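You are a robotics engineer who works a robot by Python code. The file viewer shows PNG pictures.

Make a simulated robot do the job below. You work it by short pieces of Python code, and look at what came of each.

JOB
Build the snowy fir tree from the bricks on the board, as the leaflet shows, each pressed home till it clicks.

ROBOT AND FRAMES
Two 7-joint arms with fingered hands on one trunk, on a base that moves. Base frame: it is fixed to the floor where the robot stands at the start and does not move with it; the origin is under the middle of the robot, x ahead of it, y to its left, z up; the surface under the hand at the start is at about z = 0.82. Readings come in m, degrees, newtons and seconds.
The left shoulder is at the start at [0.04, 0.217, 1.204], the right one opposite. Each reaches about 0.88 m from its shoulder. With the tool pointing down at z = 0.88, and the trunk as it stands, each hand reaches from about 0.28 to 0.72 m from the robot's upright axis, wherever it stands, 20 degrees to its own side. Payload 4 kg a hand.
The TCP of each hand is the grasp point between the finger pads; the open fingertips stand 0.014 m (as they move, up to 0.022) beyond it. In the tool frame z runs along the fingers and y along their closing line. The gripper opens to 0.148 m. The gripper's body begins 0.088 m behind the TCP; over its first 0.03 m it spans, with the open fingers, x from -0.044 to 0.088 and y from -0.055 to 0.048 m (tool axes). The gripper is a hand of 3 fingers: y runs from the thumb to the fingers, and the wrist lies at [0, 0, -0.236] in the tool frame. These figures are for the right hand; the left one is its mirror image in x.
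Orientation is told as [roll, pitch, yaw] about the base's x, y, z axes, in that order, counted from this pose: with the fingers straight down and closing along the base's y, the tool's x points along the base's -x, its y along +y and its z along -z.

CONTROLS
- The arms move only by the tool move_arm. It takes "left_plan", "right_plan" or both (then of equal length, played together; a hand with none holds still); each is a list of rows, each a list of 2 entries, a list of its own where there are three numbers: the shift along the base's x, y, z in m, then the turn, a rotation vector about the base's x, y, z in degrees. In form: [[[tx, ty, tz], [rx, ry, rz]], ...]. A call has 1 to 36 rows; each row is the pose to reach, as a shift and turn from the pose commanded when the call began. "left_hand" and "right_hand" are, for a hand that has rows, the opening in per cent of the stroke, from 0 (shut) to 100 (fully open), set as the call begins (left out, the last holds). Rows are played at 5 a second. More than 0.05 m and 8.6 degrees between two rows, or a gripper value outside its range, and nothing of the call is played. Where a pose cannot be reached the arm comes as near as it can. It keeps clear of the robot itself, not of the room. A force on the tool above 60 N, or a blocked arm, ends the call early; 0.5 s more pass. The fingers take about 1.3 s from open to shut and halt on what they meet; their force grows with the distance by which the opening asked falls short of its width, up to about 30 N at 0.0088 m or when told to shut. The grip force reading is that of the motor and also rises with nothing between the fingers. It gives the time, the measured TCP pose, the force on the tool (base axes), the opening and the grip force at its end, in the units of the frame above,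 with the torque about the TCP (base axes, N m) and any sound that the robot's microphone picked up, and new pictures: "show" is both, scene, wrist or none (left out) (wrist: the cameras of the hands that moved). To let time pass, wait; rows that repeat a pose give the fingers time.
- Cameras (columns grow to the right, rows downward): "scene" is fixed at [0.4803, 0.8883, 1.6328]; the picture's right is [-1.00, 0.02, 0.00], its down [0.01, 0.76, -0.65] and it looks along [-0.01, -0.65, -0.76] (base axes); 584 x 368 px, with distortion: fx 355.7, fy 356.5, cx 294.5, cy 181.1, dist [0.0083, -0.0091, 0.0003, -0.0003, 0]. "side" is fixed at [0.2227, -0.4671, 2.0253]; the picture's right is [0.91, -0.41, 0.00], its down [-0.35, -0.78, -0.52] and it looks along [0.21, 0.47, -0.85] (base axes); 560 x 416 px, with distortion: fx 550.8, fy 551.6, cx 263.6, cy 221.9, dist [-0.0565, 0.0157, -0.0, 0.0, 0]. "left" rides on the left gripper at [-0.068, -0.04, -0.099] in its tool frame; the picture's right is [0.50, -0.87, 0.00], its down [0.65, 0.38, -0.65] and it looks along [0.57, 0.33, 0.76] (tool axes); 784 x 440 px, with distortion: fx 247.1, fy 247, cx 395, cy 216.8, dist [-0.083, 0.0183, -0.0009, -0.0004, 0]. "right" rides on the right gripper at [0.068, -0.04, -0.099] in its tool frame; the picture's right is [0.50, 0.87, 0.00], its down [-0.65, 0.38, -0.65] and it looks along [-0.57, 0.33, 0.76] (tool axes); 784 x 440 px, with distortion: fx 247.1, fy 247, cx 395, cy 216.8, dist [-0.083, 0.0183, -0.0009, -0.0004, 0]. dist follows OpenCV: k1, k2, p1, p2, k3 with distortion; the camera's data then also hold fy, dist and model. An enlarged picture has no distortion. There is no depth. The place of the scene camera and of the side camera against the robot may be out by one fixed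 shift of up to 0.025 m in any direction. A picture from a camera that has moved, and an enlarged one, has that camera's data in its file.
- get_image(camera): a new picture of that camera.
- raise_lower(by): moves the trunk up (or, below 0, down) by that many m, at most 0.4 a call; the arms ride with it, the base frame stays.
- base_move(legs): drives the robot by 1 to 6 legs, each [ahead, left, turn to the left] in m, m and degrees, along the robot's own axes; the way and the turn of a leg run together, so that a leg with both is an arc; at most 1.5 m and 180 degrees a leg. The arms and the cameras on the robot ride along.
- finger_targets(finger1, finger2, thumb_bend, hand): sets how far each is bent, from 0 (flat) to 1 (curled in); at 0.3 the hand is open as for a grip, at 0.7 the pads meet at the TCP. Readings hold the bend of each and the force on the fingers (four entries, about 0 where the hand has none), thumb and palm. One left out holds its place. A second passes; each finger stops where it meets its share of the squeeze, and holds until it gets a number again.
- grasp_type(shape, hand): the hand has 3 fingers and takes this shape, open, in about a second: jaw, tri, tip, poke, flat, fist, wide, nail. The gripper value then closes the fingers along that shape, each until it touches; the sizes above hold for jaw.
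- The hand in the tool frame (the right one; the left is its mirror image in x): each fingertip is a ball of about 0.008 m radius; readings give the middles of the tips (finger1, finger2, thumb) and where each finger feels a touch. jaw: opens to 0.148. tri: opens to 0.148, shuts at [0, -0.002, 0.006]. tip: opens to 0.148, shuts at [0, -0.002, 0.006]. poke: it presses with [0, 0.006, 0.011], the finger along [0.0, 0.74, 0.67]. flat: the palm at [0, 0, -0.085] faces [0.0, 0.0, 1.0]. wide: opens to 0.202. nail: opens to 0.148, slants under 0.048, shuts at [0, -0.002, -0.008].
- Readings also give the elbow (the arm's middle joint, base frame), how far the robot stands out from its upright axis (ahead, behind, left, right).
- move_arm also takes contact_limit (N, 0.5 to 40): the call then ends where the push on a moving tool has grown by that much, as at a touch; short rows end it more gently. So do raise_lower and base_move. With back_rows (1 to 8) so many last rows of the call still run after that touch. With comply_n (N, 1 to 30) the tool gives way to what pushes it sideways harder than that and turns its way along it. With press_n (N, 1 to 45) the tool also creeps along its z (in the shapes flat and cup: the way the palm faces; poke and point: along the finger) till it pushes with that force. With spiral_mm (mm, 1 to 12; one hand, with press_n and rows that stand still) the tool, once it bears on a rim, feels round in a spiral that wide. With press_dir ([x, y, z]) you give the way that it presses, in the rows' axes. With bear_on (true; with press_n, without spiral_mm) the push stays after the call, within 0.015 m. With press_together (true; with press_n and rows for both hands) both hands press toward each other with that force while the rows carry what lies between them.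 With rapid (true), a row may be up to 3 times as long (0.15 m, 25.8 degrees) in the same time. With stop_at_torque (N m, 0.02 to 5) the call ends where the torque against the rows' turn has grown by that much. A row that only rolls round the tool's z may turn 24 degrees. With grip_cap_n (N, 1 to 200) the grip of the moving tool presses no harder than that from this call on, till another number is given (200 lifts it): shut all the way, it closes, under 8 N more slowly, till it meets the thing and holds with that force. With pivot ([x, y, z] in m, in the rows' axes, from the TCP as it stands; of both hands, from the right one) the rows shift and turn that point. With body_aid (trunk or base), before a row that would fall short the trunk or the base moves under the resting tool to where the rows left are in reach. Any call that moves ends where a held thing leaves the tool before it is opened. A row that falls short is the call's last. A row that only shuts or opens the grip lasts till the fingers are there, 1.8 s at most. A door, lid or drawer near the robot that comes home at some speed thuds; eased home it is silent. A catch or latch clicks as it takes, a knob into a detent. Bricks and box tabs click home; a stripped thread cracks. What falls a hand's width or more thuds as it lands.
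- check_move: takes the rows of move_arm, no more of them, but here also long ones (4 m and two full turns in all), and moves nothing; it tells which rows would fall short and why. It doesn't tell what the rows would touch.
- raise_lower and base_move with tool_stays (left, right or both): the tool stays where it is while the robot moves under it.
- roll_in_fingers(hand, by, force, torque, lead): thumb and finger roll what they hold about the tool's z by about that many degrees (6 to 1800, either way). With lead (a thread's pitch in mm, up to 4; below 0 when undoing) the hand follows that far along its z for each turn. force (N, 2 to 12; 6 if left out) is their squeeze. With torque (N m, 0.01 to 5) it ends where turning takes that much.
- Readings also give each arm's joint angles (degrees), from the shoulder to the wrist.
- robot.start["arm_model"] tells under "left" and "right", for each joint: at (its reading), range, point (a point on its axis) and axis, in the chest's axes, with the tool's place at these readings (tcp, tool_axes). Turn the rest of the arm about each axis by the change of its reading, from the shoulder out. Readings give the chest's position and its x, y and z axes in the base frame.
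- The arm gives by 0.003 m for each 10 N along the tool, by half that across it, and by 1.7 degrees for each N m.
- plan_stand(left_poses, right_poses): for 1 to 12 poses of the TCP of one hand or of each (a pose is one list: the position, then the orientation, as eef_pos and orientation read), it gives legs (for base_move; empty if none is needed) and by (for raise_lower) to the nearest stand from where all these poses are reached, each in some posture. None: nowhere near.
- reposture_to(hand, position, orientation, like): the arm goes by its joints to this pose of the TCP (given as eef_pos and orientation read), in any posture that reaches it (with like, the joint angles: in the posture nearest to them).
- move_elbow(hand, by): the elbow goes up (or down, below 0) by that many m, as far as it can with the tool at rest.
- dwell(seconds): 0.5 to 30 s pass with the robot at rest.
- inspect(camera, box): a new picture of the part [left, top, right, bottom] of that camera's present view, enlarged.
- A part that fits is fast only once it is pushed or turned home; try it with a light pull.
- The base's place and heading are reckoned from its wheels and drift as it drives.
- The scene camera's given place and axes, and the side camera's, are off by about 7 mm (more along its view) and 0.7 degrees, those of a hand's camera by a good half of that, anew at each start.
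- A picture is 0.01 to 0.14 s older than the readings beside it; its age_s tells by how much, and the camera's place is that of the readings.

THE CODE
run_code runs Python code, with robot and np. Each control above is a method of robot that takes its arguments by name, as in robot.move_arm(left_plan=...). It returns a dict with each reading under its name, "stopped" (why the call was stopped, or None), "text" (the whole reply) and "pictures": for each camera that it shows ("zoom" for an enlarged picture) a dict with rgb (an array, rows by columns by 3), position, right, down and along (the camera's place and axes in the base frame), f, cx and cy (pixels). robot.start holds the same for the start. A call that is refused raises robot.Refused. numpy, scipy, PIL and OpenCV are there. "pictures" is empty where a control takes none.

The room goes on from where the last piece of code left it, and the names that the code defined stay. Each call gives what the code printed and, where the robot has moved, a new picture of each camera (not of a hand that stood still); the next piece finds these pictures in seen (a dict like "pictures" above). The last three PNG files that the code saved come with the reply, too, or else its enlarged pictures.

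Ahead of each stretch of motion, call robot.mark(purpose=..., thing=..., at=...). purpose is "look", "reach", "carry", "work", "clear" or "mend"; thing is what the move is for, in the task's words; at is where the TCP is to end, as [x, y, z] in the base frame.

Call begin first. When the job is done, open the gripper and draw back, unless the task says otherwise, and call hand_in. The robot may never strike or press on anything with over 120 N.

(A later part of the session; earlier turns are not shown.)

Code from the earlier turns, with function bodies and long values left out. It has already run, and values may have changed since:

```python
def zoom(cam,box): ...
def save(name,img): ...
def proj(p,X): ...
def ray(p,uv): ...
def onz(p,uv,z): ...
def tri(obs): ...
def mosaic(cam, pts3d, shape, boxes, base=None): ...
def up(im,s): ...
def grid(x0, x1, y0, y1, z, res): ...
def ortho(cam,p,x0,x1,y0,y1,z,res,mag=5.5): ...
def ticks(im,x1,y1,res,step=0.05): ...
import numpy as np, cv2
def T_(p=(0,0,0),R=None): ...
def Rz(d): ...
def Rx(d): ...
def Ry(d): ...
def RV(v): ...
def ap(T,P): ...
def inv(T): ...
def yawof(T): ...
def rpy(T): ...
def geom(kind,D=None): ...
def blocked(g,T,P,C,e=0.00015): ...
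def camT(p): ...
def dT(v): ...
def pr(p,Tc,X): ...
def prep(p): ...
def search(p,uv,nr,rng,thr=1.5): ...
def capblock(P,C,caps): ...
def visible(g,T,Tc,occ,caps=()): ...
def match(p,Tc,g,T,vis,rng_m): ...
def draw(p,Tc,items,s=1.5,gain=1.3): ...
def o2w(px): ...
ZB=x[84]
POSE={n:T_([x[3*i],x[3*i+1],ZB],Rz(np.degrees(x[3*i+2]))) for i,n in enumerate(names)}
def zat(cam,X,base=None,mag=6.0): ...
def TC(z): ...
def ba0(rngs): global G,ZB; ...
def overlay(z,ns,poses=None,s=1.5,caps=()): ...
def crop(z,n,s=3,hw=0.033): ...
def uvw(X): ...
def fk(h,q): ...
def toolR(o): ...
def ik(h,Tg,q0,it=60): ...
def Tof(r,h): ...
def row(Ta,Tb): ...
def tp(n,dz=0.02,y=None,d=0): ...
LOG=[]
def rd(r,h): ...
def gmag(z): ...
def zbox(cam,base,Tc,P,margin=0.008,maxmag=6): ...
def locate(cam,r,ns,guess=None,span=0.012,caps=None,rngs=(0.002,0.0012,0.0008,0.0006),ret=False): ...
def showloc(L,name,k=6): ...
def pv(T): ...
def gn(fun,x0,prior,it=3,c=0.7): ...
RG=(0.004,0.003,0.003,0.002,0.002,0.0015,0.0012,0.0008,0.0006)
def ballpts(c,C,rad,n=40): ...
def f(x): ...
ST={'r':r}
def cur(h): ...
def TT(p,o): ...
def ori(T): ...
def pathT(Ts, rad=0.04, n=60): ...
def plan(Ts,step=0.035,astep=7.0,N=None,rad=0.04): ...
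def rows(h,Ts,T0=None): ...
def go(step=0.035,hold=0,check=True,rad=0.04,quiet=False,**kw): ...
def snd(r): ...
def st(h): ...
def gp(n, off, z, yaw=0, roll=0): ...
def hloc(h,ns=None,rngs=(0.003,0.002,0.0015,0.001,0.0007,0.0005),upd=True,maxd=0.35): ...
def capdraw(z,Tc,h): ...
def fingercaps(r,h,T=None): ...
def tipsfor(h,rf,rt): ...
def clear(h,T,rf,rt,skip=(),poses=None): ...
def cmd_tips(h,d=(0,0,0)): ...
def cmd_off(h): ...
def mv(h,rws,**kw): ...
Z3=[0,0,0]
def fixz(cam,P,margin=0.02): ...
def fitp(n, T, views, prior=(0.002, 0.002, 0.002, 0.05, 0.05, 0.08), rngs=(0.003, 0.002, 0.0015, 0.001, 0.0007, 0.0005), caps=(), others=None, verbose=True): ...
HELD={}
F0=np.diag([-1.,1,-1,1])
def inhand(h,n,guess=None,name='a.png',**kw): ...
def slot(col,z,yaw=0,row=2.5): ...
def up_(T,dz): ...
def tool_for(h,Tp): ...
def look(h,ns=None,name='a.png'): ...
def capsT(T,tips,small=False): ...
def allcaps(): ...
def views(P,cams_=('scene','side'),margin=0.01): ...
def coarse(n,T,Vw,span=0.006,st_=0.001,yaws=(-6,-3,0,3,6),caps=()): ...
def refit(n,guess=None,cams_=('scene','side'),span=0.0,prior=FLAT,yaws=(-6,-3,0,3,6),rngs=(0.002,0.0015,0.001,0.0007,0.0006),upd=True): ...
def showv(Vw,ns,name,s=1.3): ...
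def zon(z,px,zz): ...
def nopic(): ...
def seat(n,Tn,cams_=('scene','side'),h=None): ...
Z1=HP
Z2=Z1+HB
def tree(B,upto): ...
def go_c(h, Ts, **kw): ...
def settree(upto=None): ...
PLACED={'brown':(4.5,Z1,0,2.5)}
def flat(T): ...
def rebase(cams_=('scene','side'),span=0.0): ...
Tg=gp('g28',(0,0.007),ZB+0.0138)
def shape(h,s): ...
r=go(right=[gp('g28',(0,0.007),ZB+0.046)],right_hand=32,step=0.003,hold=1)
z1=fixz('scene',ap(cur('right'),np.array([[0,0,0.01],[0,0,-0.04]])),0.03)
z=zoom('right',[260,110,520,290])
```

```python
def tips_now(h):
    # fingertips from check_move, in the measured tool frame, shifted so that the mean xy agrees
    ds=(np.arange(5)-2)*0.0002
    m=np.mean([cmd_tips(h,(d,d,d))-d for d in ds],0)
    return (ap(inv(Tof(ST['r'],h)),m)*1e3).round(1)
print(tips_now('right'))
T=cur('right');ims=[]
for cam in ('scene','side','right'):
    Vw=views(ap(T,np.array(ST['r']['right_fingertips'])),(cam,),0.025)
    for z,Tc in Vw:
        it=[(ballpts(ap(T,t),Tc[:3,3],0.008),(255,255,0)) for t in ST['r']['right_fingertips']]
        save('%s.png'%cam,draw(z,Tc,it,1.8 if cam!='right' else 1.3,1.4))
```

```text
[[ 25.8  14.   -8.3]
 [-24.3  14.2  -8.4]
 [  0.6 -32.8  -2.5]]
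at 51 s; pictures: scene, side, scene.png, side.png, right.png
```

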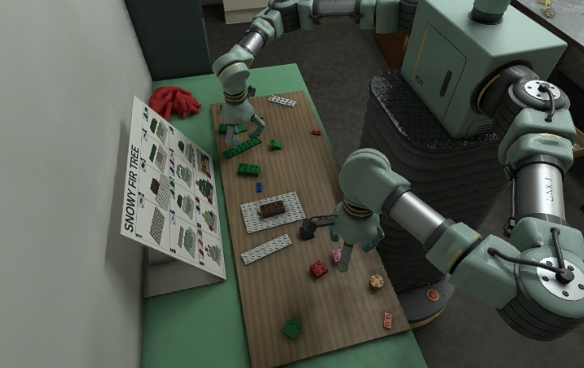

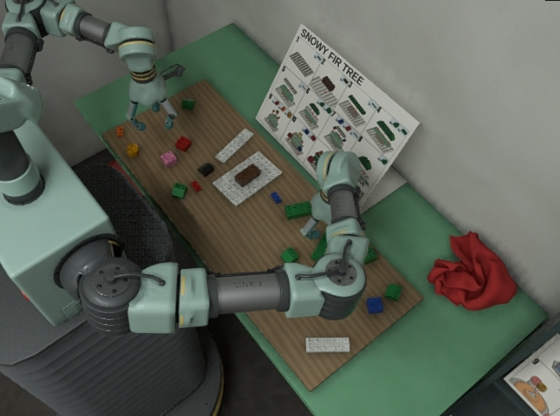

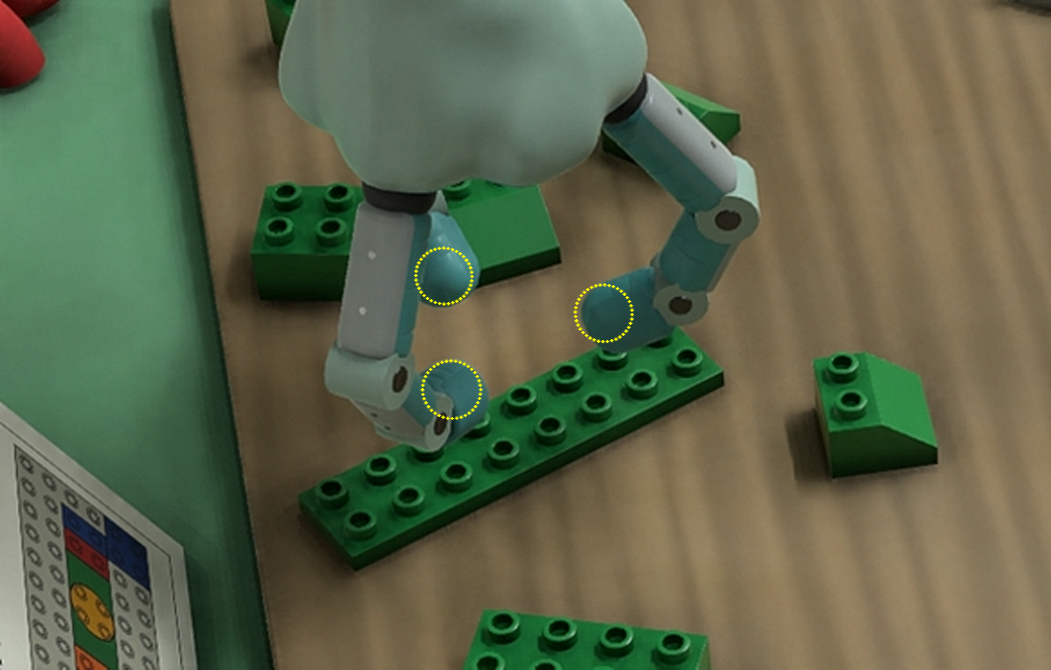

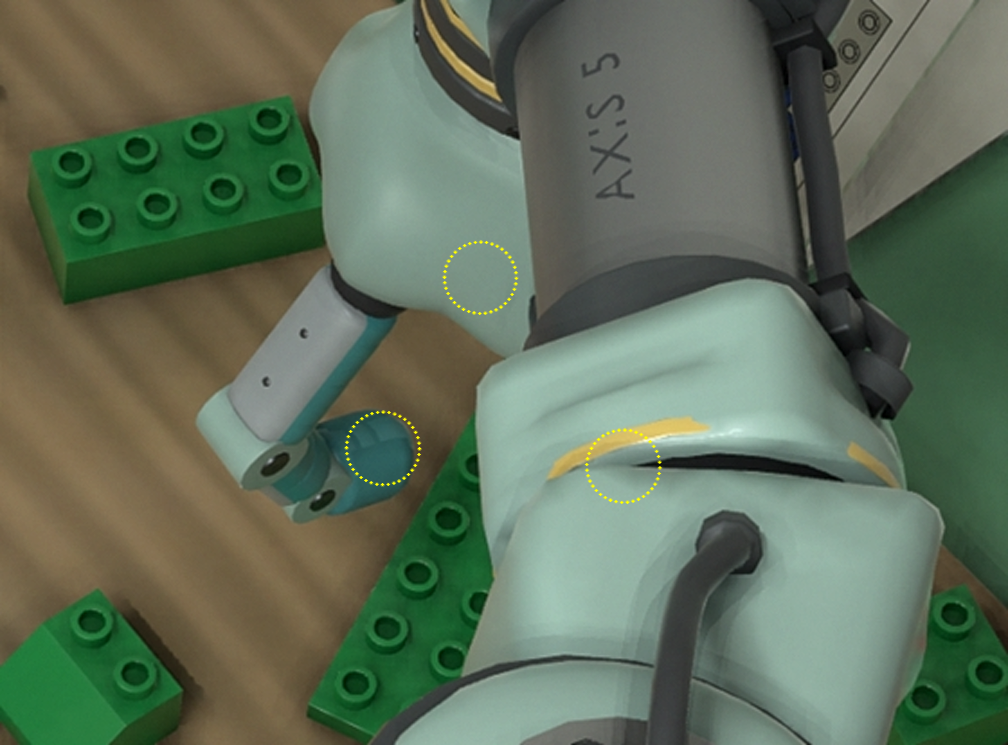

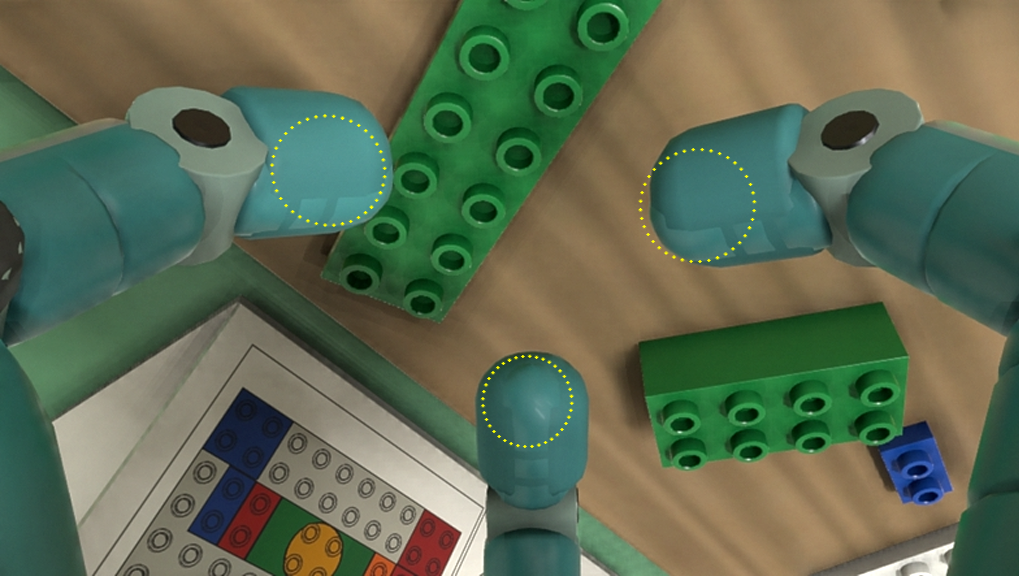

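```python
Tg=gp('g28',(0,0.0095),ZB+0.013)
robot.mark(purpose='reach',thing='green 2x8 plate',at=Tg[:3,3].tolist())
r=go(right=[Tg],step=0.012)
hloc('right');print(pv(inv(Tg)@cur('right')))
r=mv('right',[(Z3,Z3)]*6,press_n=3)
hloc('right');print(pv(inv(Tg)@cur('right')),cur('right')[2,3]-ZB)
z=zoom('right',[260,110,520,290]);save('b.png',up(z['rgb']*1.2,1.4))
z1=fixz('scene',ap(cur('right'),np.array([[0,0,0.01],[0,0,-0.02]])),0.03);save('a.png',up(z1['rgb']*1.5,1.8))
```

```text
right t 52.9 map [0.6417 0.0667 0.8451] [-3.300e-01 -3.000e-02  3.683e+01] F [-0.1, 0.2, 0.7] M [-0.02, 0.03, 0.0] w 0.048 gf 0.0 stop None
  bend [0.61, 0.61, 0.49] tips [[26.7, 16.8, -8.1], [-27.1, 15.7, -8.3], [0.0, -31.6, -8.4]] ff [0.1, 0.1, 0.1, 0.0, 0.0, 0.0] q [77.0, 36.0, -92.0, 86.0, -129.0, 96.0, 90.0]
  err ([0.6, -0.2, -0.3], [-0.25, -0.22, -0.02])
right loc ['base', 'g28', 'g24', 'g22', 'sA', 'brown'] res 0.29 n 1662 corr ([-0.3, -0.1, -0.0], [0.1, 0.08, -0.08]) -> [0.6414 0.0665 0.845 ] [-2.000e-01 -2.000e-02  3.676e+01]
([-0.0, -0.4, 0.3], [0.2, -0.02, 0.1])
right t 54.6 map [0.64   0.0674 0.8366] [-2.000e-01 -2.000e-02  3.676e+01] F [0.4, 0.2, -0.3] M [0.02, 0.02, -0.04] w 0.048 gf 0.1 stop None
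  bend [0.61, 0.61, 0.49] tips [[26.7, 16.8, -8.1], [-27.1, 15.7, -8.3], [0.0, -31.6, -8.4]] ff [0.1, 0.0, 0.0, 0.0, 0.0, 0.0] q [76.0, 36.0, -92.0, 86.0, -130.0, 95.0, 90.0]
right loc ['base', 'g28', 'g24', 'g22', 'sA', 'brown'] res 0.3 n 1708 corr ([0.7, -0.8, 0.6], [0.03, -0.05, 0.02]) -> [0.6406 0.0666 0.8373] [-0.2  -0.08 36.77]
([0.5, 0.1, 8.1], [0.2, -0.08, 0.08]) 0.0049277975107255845
at 55 s; pictures: scene, right, side, b.png, a.png
```

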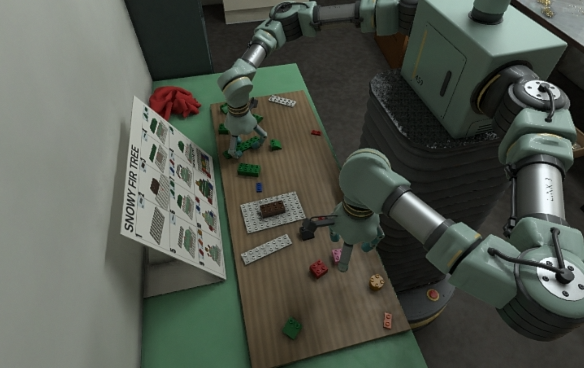

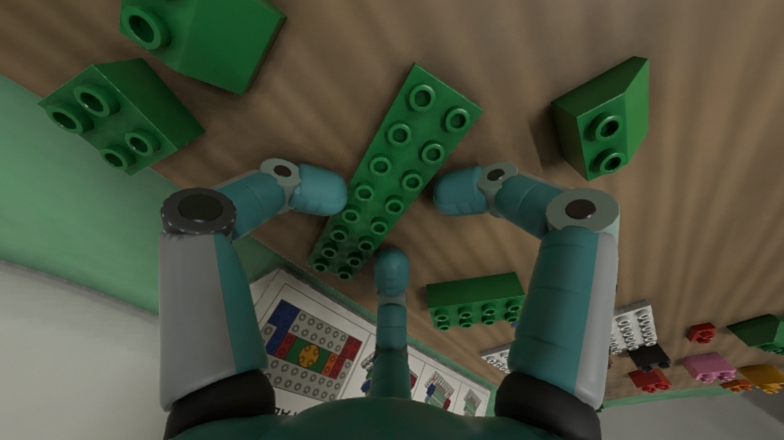

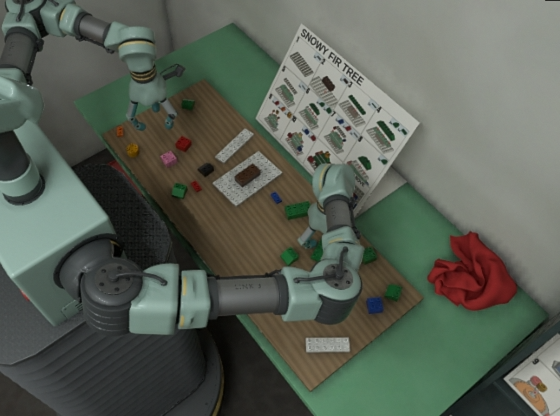

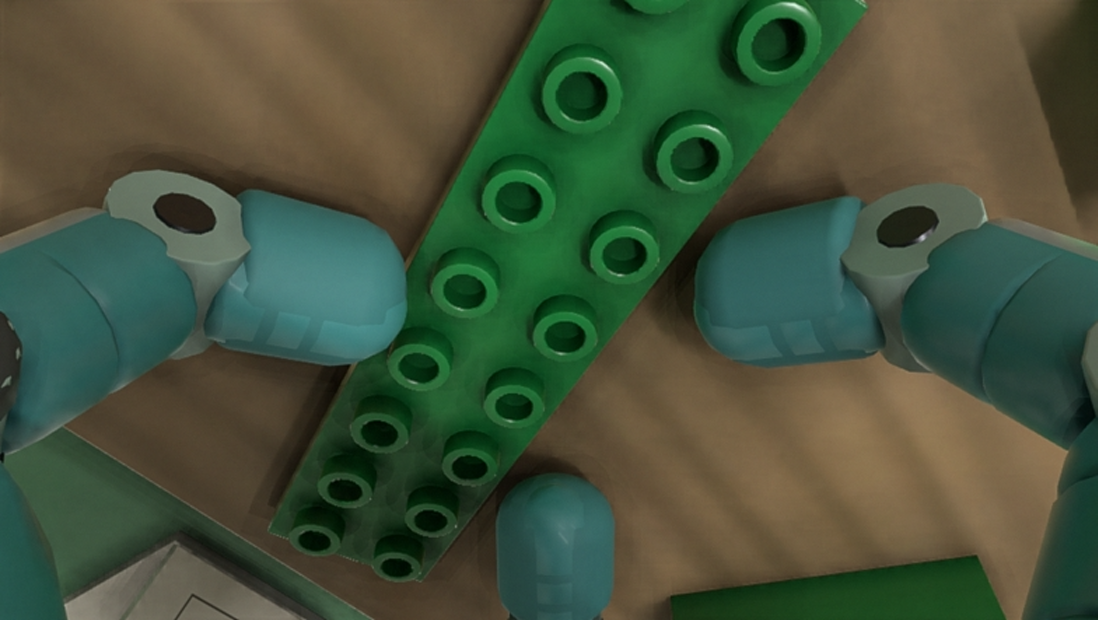

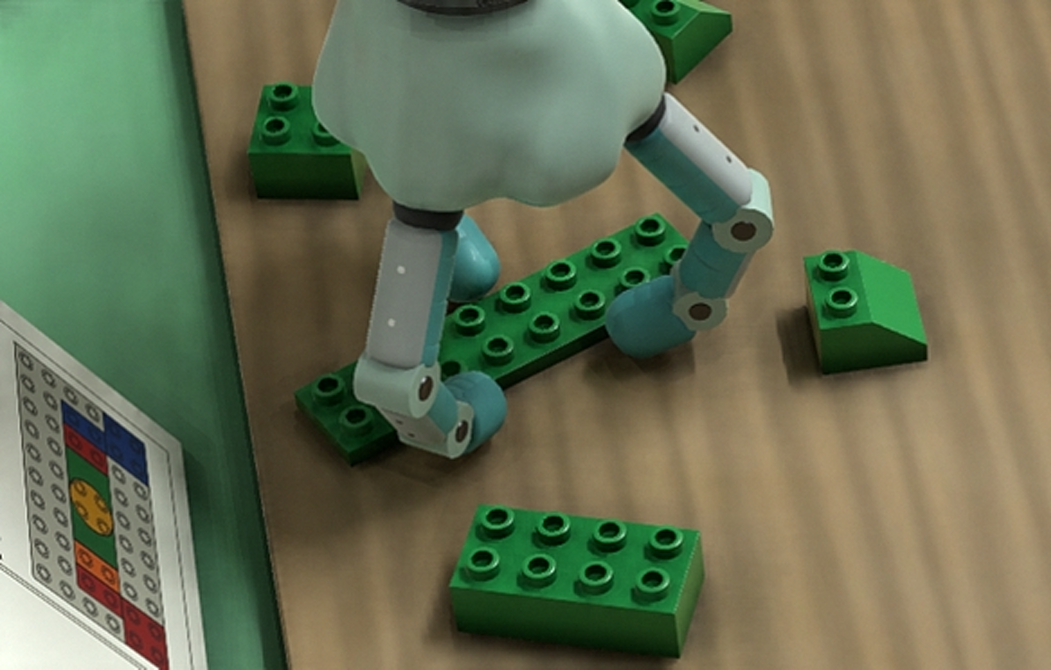

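```python
r=mv('right',[(Z3,Z3)]*6,press_n=3)
hloc('right');print(pv(inv(Tg)@cur('right')),cur('right')[2,3]-ZB)
z1=fixz('scene',ap(cur('right'),np.array([[0,0,0.01],[0,0,-0.02]])),0.03);save('a.png',up(z1['rgb']*1.5,1.8))
```

```text
right t 56.3 map [0.6408 0.0665 0.8312] [-0.1  -0.08 36.77] F [0.3, -0.2, 2.7] M [-0.02, 0.04, -0.03] w 0.0484 gf 0.1 stop None
  bend [0.61, 0.61, 0.49] tips [[26.7, 16.8, -8.1], [-27.1, 15.7, -8.3], [0.0, -31.6, -8.4]] ff [0.6, 0.2, 0.0, 0.0, 0.0, 0.1] q [76.0, 36.0, -92.0, 85.0, -130.0, 94.0, 90.0]
  >> right_touch [[0.0244, 0.0141, 0.0], None, None]
right loc ['base', 'g28', 'g24', 'g22', 'sA', 'brown'] res 0.51 n 1542 corr ([-0.1, 0.7, 0.1], [-0.05, -0.03, -0.02]) -> [0.6407 0.0672 0.8313] [-0.15 -0.07 36.76]
([0.1, 0.5, 14.0], [0.15, -0.07, 0.1]) -0.0010455493049765785
at 56 s; pictures: scene, right, side, a.png
```

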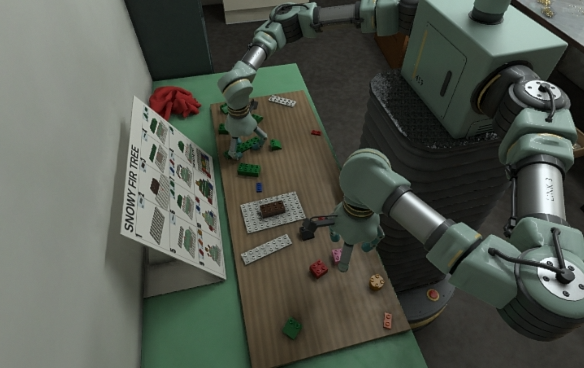

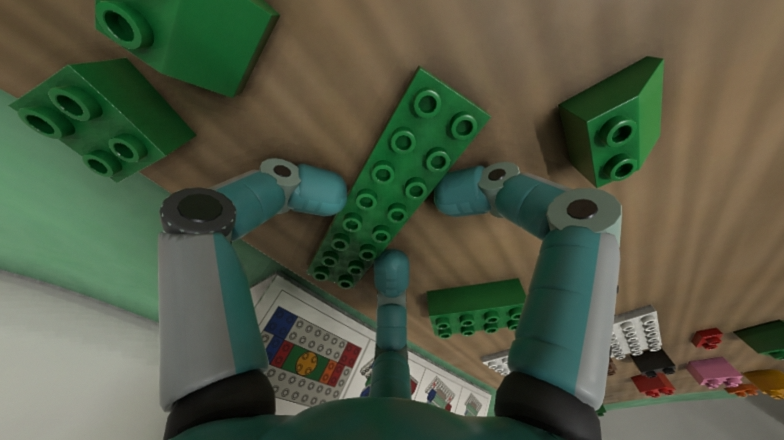

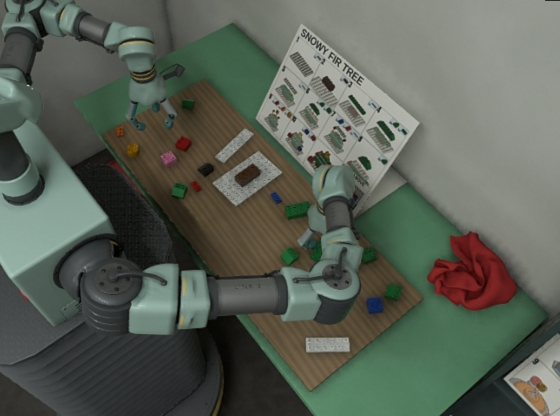

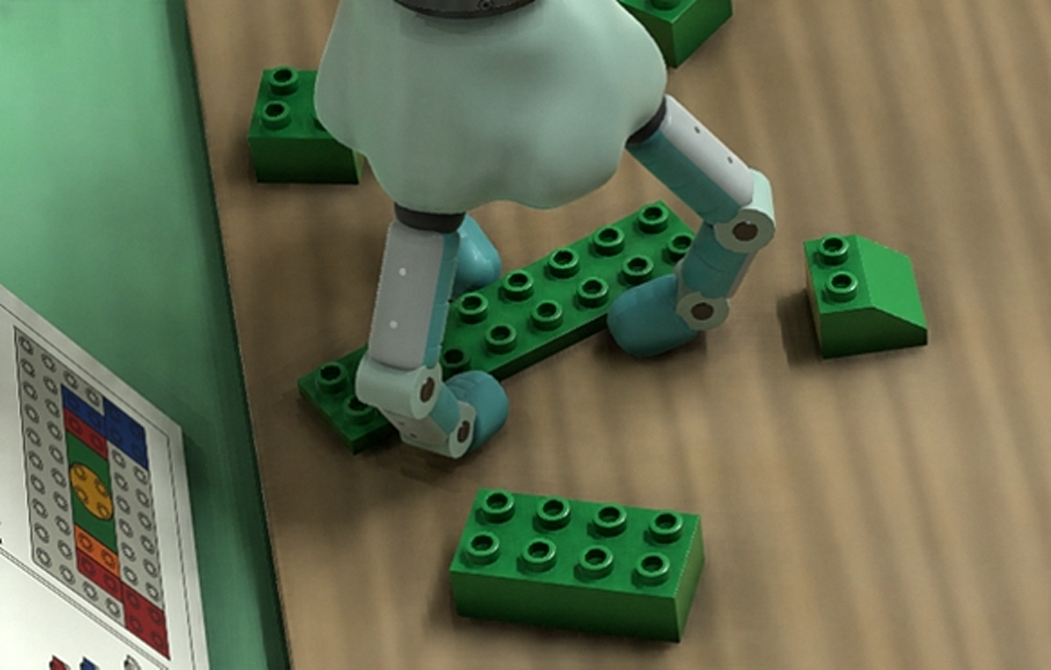

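```python
r=mv('right',[(Z3,Z3)]*3,hand=15,grip_cap_n=6,press_n=3)
hloc('right',[m for m in POSE if m!='g28']);inhand('right','g28',rngs=RG);
```

```text
right t 58.0 map [0.6405 0.067  0.8353] [-0.05 -0.07 36.66] F [0.1, 1.0, 5.2] M [0.0, 0.02, -0.01] w 0.0241 gf 5.2 stop None
  bend [0.72, 0.72, 0.57] tips [[14.4, 8.6, -11.2], [-14.7, 7.2, -11.6], [-0.2, -17.6, -9.5]] ff [0.0, 0.0, 0.0, 0.0, 0.1, 0.0] q [76.0, 36.0, -91.0, 85.0, -130.0, 95.0, 90.0]
right loc ['base', 'g24', 'g22', 'sA', 'brown'] res 0.41 n 1143 corr ([-0.3, 0.3, -1.0], [0.0, -0.03, 0.1]) -> [0.6402 0.0673 0.8343] [-0.07 -0.09 36.76]
g28 fit res 0.87 n 374 d [0.4 1.2 0.6] [-6.4 -1.6  0.6] sd [0.15 0.15 0.31]
  in tool (yaw-0 axes) ([0.9, -9.5, -1.4], [-6.31, -1.54, 0.68])  map [0.6466 0.0603 0.8329] [-6.39 -1.59 37.52]
at 58 s; pictures: scene, right, side, a.png
```

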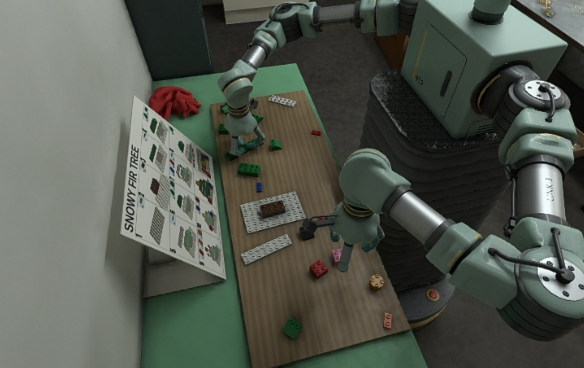

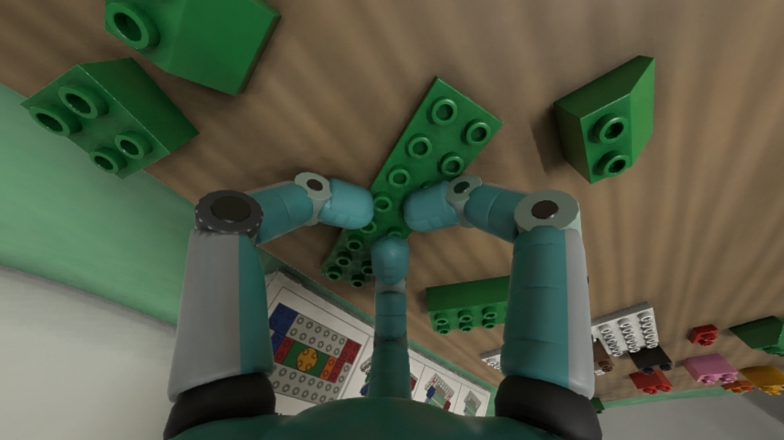

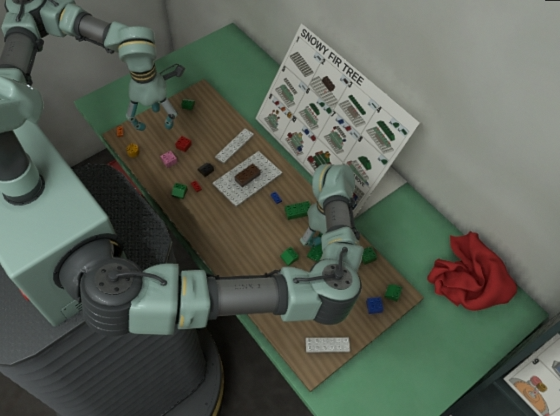

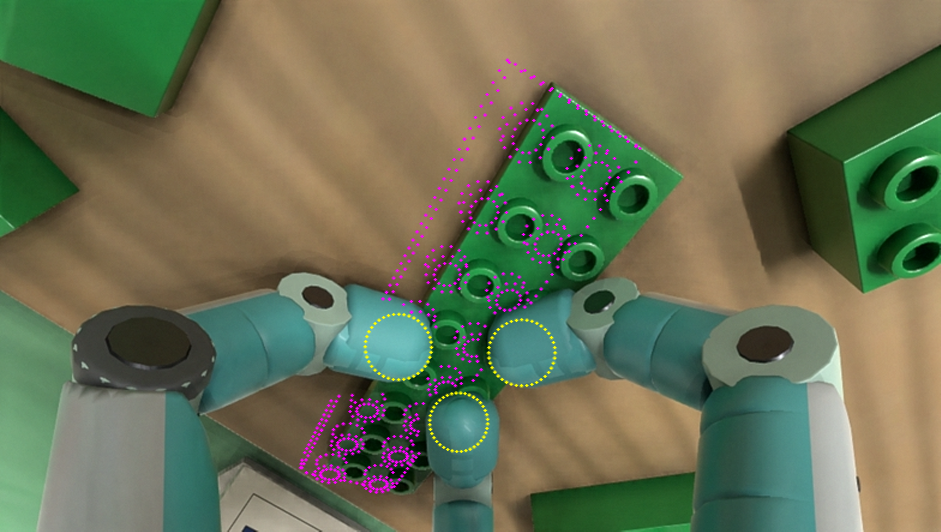

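```python
print(r['text'][:700])
del HELD['right']
Vw,T=refit('g28',guess=T_([0.6468,0.0593,ZB],Rz(36.86))@T_([0,0.007,0]),span=0.004,cams_=('scene','side','right'),prior=(0.003,0.003,0.003,0.1,0.05,0.05))
print(pv(F0@inv(cur('right'))@T))
z1=fixz('scene',ap(cur('right'),np.array([[0,0,0.0]])),0.03);save('a.png',up(z1['rgb'][60:300,130:460]*1.6,3.5))
z=zoom('right',[320,160,460,250]);save('b.png',up(z['rgb']*1.2,1.4))
z1=fixz('side',ap(cur('right'),np.array([[0,0,0.0]])),0.03);save('c.png',up(z1['rgb'][80:330,110:400]*1.6,3))
```

```text
time: 58.0
left_eef_pos: [0.3687, 0.4987, 0.9584]
left_orientation: [-0.3, -0.2, 39.3]
left_force: [0.0, -0.5, -0.2]
left_mean force: [-0.23, 0.15, 0.22]
left_ft_torque: [0.0, 0.0, -0.01]
left_width: 0.0582
left_grip_force: 0.0
left_shape: jaw
left_bend: [0.54, 0.55, 0.55]
left_finger forces: [0.0, 0.0, 0.0, 0.0, 0.1, 0.0]
left_fingertips: [[-0.032, 0.0192, 0.0057], [0.032, 0.0191, 0.0058], [-0.0007, -0.0366, 0.0061]]
left_joint angles: [88.5, 59.5, -90.2, 126.7, -126.5, 108.1, -32.5]
left_elbow: [0.1735, 0.6985, 1.2022]
right_eef_pos: [0.6372, 0.0671, 0.8357]
right_orientation: [0.0, -0.1, 36.3]
right_force: [0.1, 1.0, 5.2]
right_mean force: [0.4, -0.57, 4.99]
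right_ft_torque: [0.0, 0.02, -
g28 fit res 0.23 n 1036 d [-0.2 -0.1  0. ] [-0.2 -0.   0.1] sd [0.08 0.09 0.12]
    [0.6405 0.0668 0.8324] [-1.900e-01 -2.000e-02  3.698e+01]
([-0.1, -0.6, -1.9], [-0.12, 0.07, 0.22])
at 58 s; pictures: a.png, b.png, c.png
```

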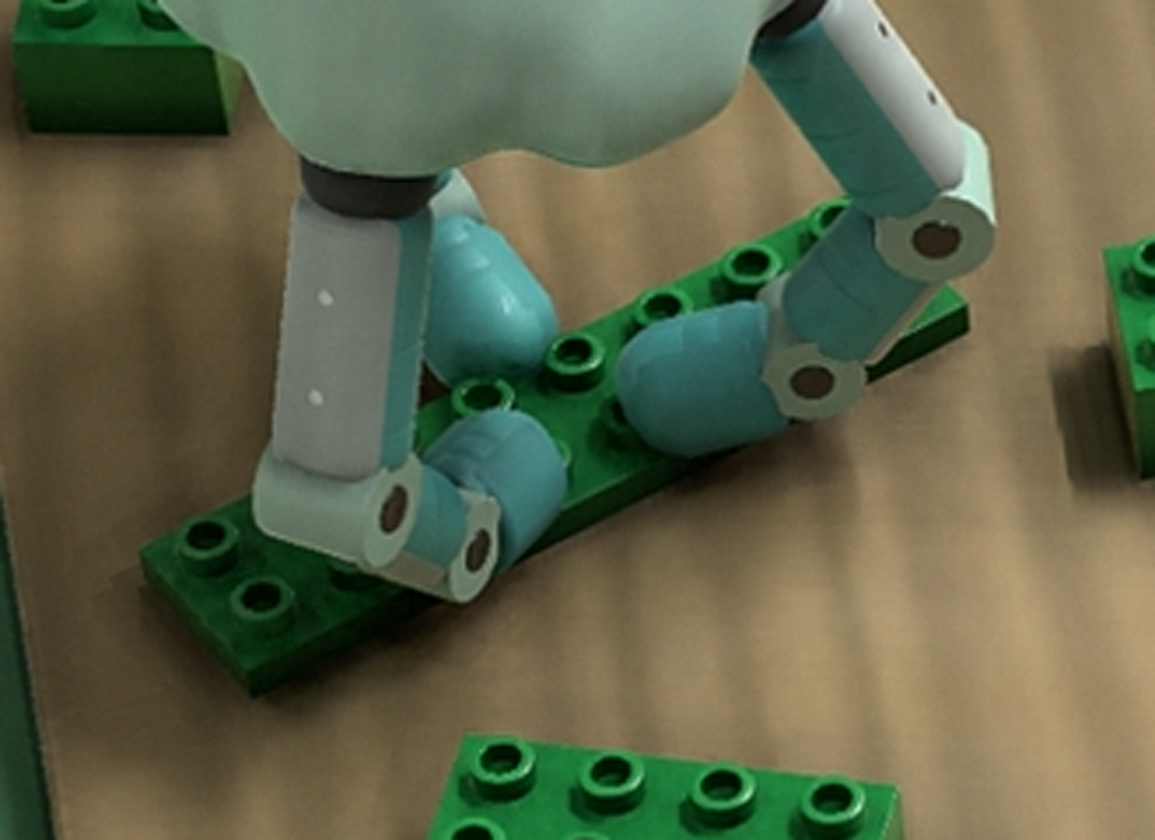

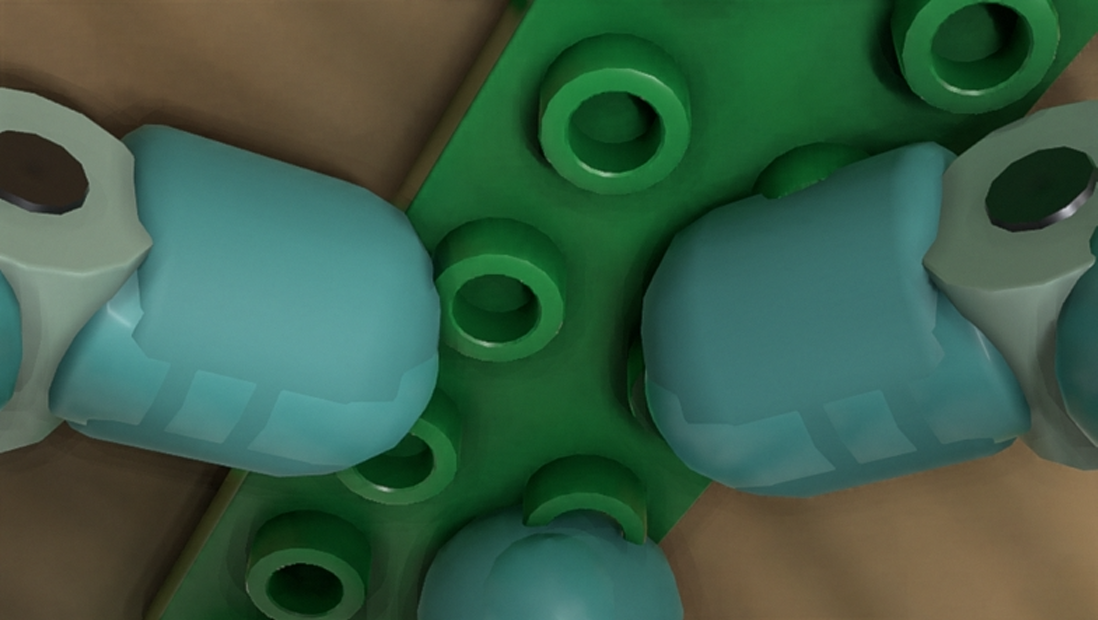

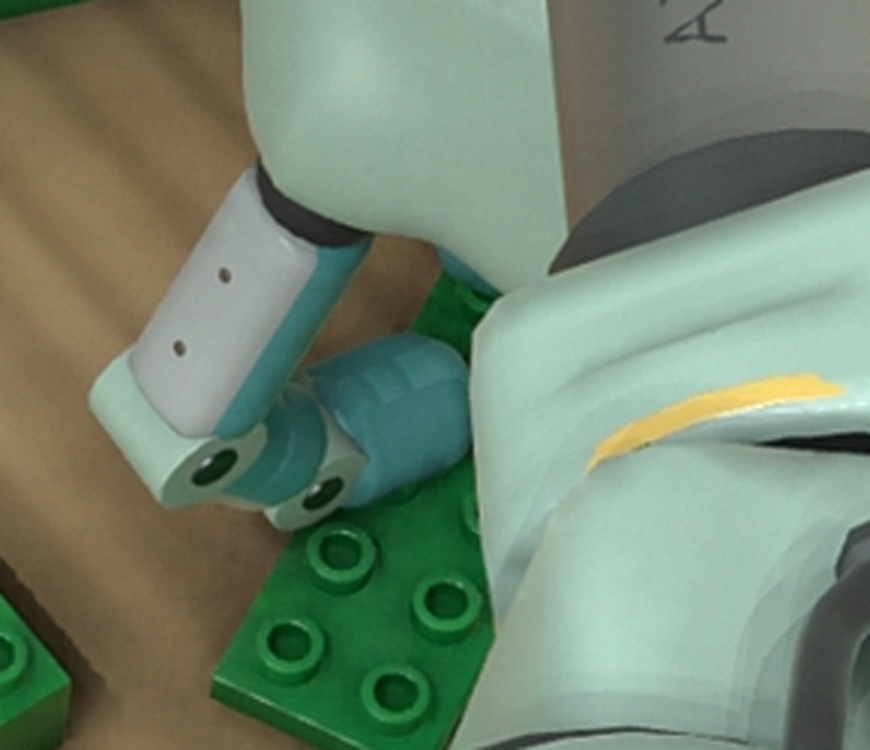

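```python
r=robot.dwell(seconds=0.5);ST['r']=r;LOG.append(r);st('right');snd(r);print(r['right_mean force']);nopic()
```

```text
right t 58.5 map [0.6387 0.0676 0.833 ] [-0.07 -0.19 36.96] F [-1.7, 0.1, 6.7] M [0.0, 0.03, -0.03] w 0.0193 gf 2.5 stop None
  bend [0.72, 0.72, 0.58] tips [[14.4, 7.6, -10.7], [-12.5, 6.5, -9.6], [0.5, -16.5, -9.5]] ff [1.9, 1.6, 0.1, 0.1, 0.5, 0.0] q [76.0, 36.0, -91.0, 85.0, -130.0, 95.0, 90.0]
  >> right_touch [[0.0123, 0.0072, -0.0059], [-0.0117, 0.0069, -0.006], [0.0006, -0.0123, -0.0014]]
[-0.87, 0.67, 6.77]
at 58 s; pictures: scene, right, side, n.png
```

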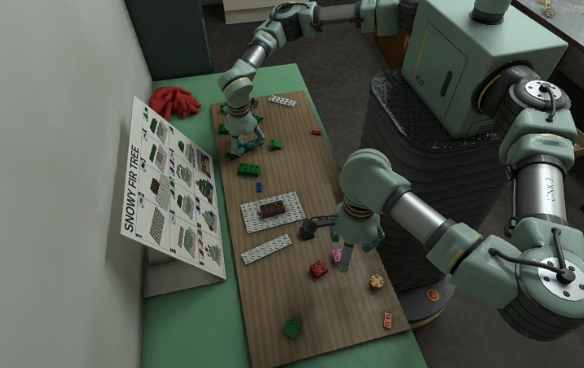

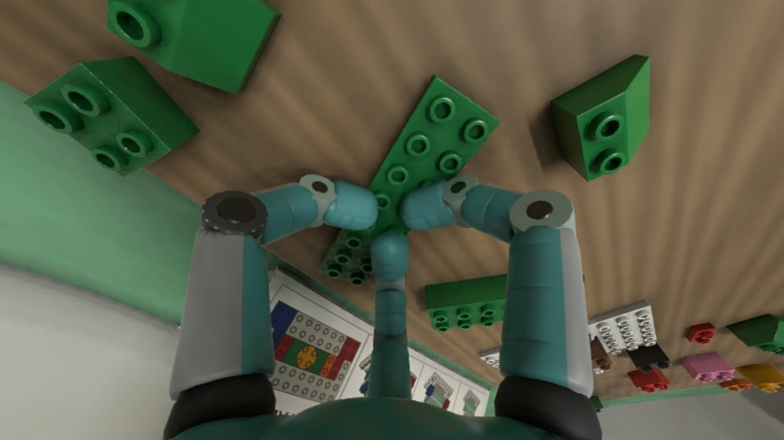

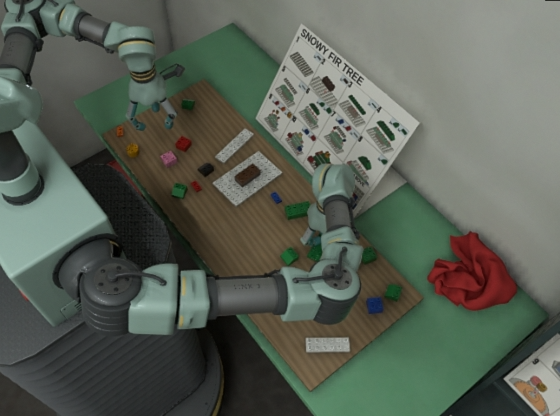

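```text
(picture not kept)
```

```python
robot.mark(purpose='mend',thing='green 2x8 plate',at=gp('g28',(0,0.007),ZB)[:3,3].tolist())
r=go_c('right',[up_(cur('right'),0.008),gp('g28',(0,0.007),ZB+0.010)],hand=32,step=0.004,rad=0.003)
refit('g28',span=0.003,yaws=(-2,0,2));hloc('right')
Tg=gp('g28',(0,0.0075),ZB-0.0008)
print(tips_now('right'))
r=go(right=[Tg],step=0.004,hold=1)
hloc('right');print(pv(inv(Tg)@cur('right')));nopic()
```

```text
right t 60.1 map [0.6372 0.0714 0.8414] [-0.27 -0.09 36.86] F [-0.2, 0.2, 0.2] M [0.0, 0.01, -0.02] w 0.0488 gf 0.1 stop None
  bend [0.6, 0.6, 0.49] tips [[28.5, 16.9, -8.1], [-27.9, 16.0, -8.0], [0.1, -30.7, -7.6]] ff [0.0, 0.0, 0.1, 0.0, 0.1, 0.0] q [77.0, 36.0, -92.0, 87.0, -130.0, 96.0, 91.0]
  err ([0.9, -0.9, -1.0], [-0.16, -0.24, -0.12])
g28 fit res 0.23 n 778 d [-0.2 -0.8  0. ] [ 0.   0.  -1.7] sd [0.1 0.1 0. ]
    [0.6399 0.065  0.8324] [-1.900e-01 -2.000e-02  3.726e+01]
right loc ['base', 'g28', 'g24', 'g22', 'sA'] res 0.29 n 1689 corr ([-0.9, 0.2, 1.2], [0.02, 0.08, -0.09]) -> [0.6363 0.0716 0.8426] [-0.21 -0.04 36.77]
[[ 28.6  17.1  -9.3]
 [-27.4  17.3  -9.2]
 [  0.3 -29.8  -9.1]]
right t 61.5 map [0.6349 0.0706 0.8336] [-0.2  -0.04 37.37] F [-0.1, 0.4, 0.0] M [-0.02, -0.02, 0.02] w 0.0488 gf 0.0 stop None
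  bend [0.6, 0.6, 0.49] tips [[28.5, 16.9, -8.1], [-27.9, 16.0, -8.0], [0.1, -30.7, -7.6]] ff [0.0, 0.0, 0.0, 0.0, 0.0, 0.1] q [76.0, 36.0, -92.0, 86.0, -130.0, 95.0, 91.0]
  err ([-0.4, -0.4, 2.0], [-0.14, -0.16, 0.11])
right loc ['base', 'g28', 'g24', 'g22', 'sA'] res 0.29 n 1693 corr ([0.6, 0.3, -1.0], [-0.01, 0.03, -0.08]) -> [0.6355 0.0708 0.8326] [-1.900e-01 -1.000e-02  3.729e+01]
([-0.0, -0.2, -1.0], [0.19, -0.01, -0.03])
at 62 s; pictures: scene, right, side, n.png
```

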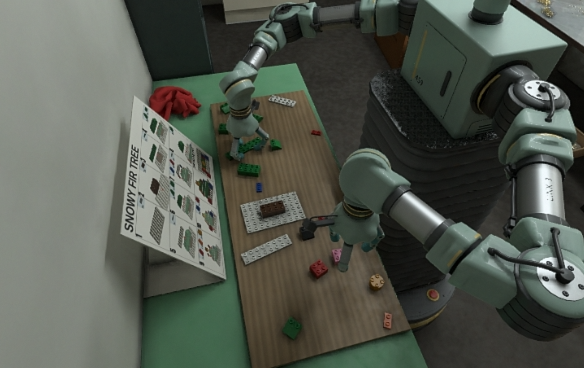

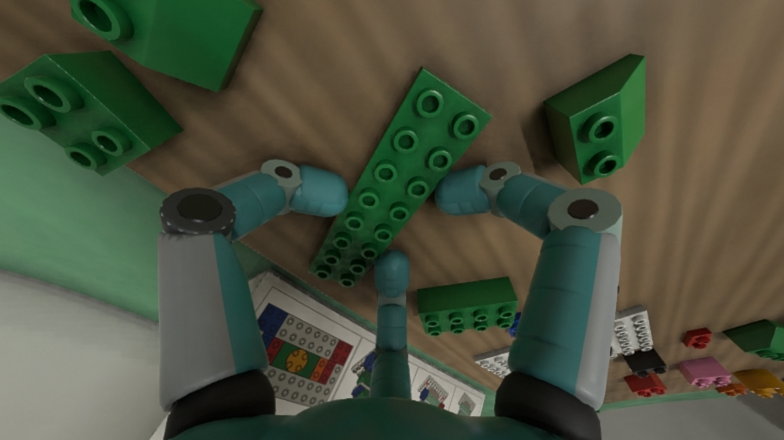

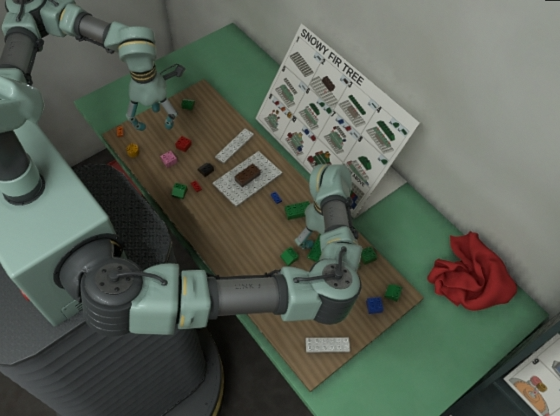

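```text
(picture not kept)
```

```python
r=mv('right',[([0,0,-0.0022],Z3)]*2)
r=mv('right',[(Z3,Z3)]*3,hand=26,grip_cap_n=6)
hloc('right',[m for m in POSE if m!='g28']);inhand('right','g28',rngs=RG);
```

```text
right t 62.3 map [0.6344 0.0716 0.8319] [-9.000e-02 -1.000e-02  3.719e+01] F [-0.3, 0.1, 4.1] M [0.03, 0.06, 0.02] w 0.0486 gf 0.0 stop None
  bend [0.6, 0.61, 0.49] tips [[28.5, 16.9, -8.1], [-27.9, 16.0, -8.0], [0.1, -30.7, -7.6]] ff [0.0, 0.1, 0.0, 0.0, 0.1, 0.1] q [76.0, 35.0, -92.0, 86.0, -130.0, 95.0, 91.0]
right t 63.5 map [0.635  0.0723 0.8319] [-2.900e-01 -1.000e-02  3.719e+01] F [0.1, -2.0, 6.3] M [-0.04, -0.06, 0.0] w 0.0382 gf 2.2 stop None
  bend [0.66, 0.66, 0.52] tips [[20.1, 14.1, -10.3], [-20.4, 14.1, -10.0], [0.2, -28.1, -9.1]] ff [1.2, 1.3, 0.0, 0.0, 2.5, 0.0] q [76.0, 35.0, -92.0, 86.0, -130.0, 95.0, 91.0]
  >> right_touch [[0.0182, 0.0083, -0.0038], [-0.0178, 0.0079, -0.0028], [-0.0006, -0.0222, -0.0011]]
right loc ['base', 'g24', 'g22', 'sA', 'brown'] res 0.45 n 1099 corr ([0.7, -1.3, 0.7], [0.01, -0.05, 0.08]) -> [0.6357 0.071  0.8326] [-0.32 -0.05 37.27]
g28 fit res 0.2 n 705 d [0.2 0.3 0. ] [0.1 0.  0. ] sd [0.12 0.1  0.19]
  in tool (yaw-0 axes) ([-0.2, -7.1, -0.2], [0.23, 0.06, 0.0])  map [0.6399 0.0653 0.8324] [-8.000e-02  1.000e-02  3.727e+01]
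at 64 s; pictures: scene, right, side, a.png
```

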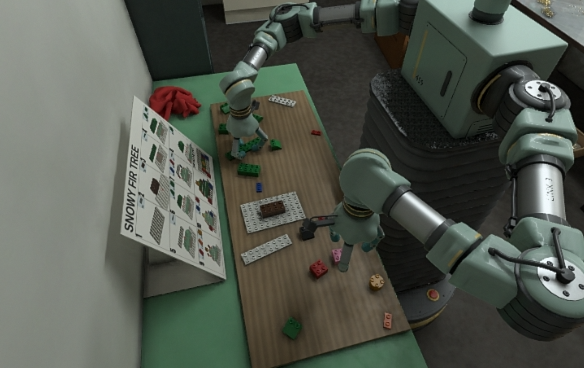

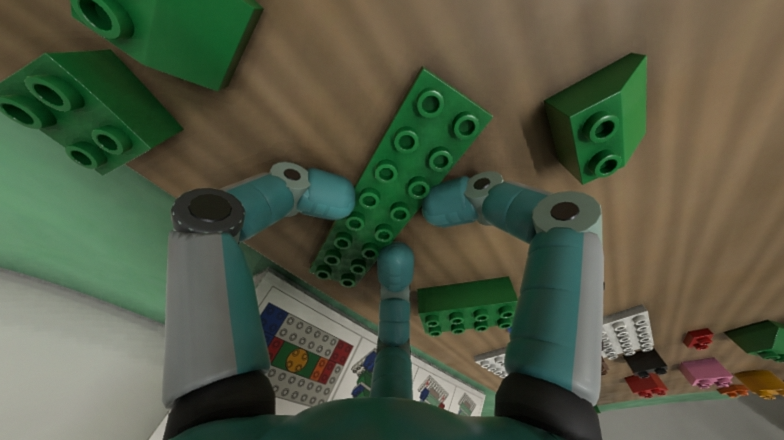

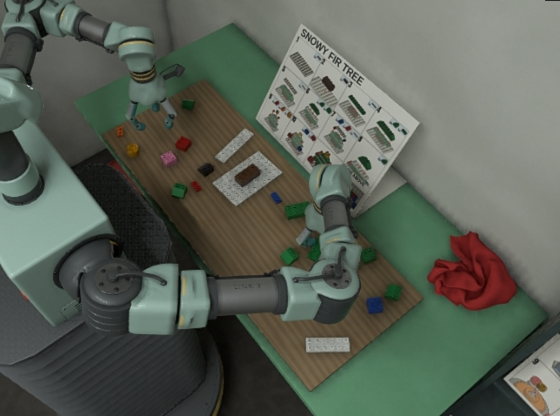

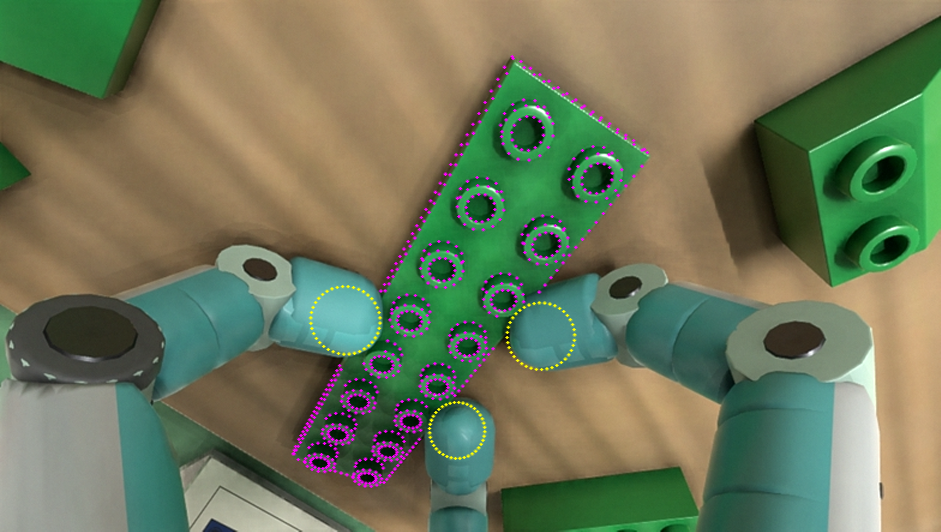

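```python
TGT=slot(4.5,Z2)
robot.mark(purpose='carry',thing='green 2x8 plate',at=tool_for('right',TGT)[:3,3].tolist())
r=mv('right',[([0,0,d],Z3) for d in (0.004,0.011,0.019,0.028)])
hloc('right',[m for m in POSE if m!='g28']);inhand('right','g28',rngs=RG);
```

```text
right t 64.9 map [0.6345 0.0696 0.857 ] [-0.22  0.05 37.27] F [0.2, -0.1, -0.1] M [0.01, 0.01, -0.03] w 0.0383 gf 0.4 stop None
  bend [0.64, 0.64, 0.53] tips [[23.5, 13.9, -8.4], [-22.6, 13.3, -8.9], [-0.1, -27.7, -7.9]] ff [0.7, 1.9, 0.0, 0.0, 2.0, 0.0] q [78.0, 36.0, -91.0, 88.0, -129.0, 98.0, 91.0]
  >> right_touch [[0.0206, 0.008, -0.0003], [-0.0219, 0.0077, -0.0002], [0.003, -0.0222, -0.001]]
right loc ['base', 'g24', 'g22', 'sA'] res 0.4 n 978 corr ([-0.3, 1.8, 1.0], [0.01, 0.01, -0.01]) -> [0.6342 0.0714 0.8579] [-0.2   0.06 37.26]
g28 fit res 0.17 n 700 d [ 0.4  0.1 -2.9] [-0.2 -0.7  0.1] sd [0.11 0.09 0.18]
  in tool (yaw-0 axes) ([0.2, -6.9, -3.1], [0.01, -0.6, 0.06])  map [0.6386 0.066  0.8548] [-0.19 -0.55 37.32]
at 65 s; pictures: scene, right, side, a.png
```

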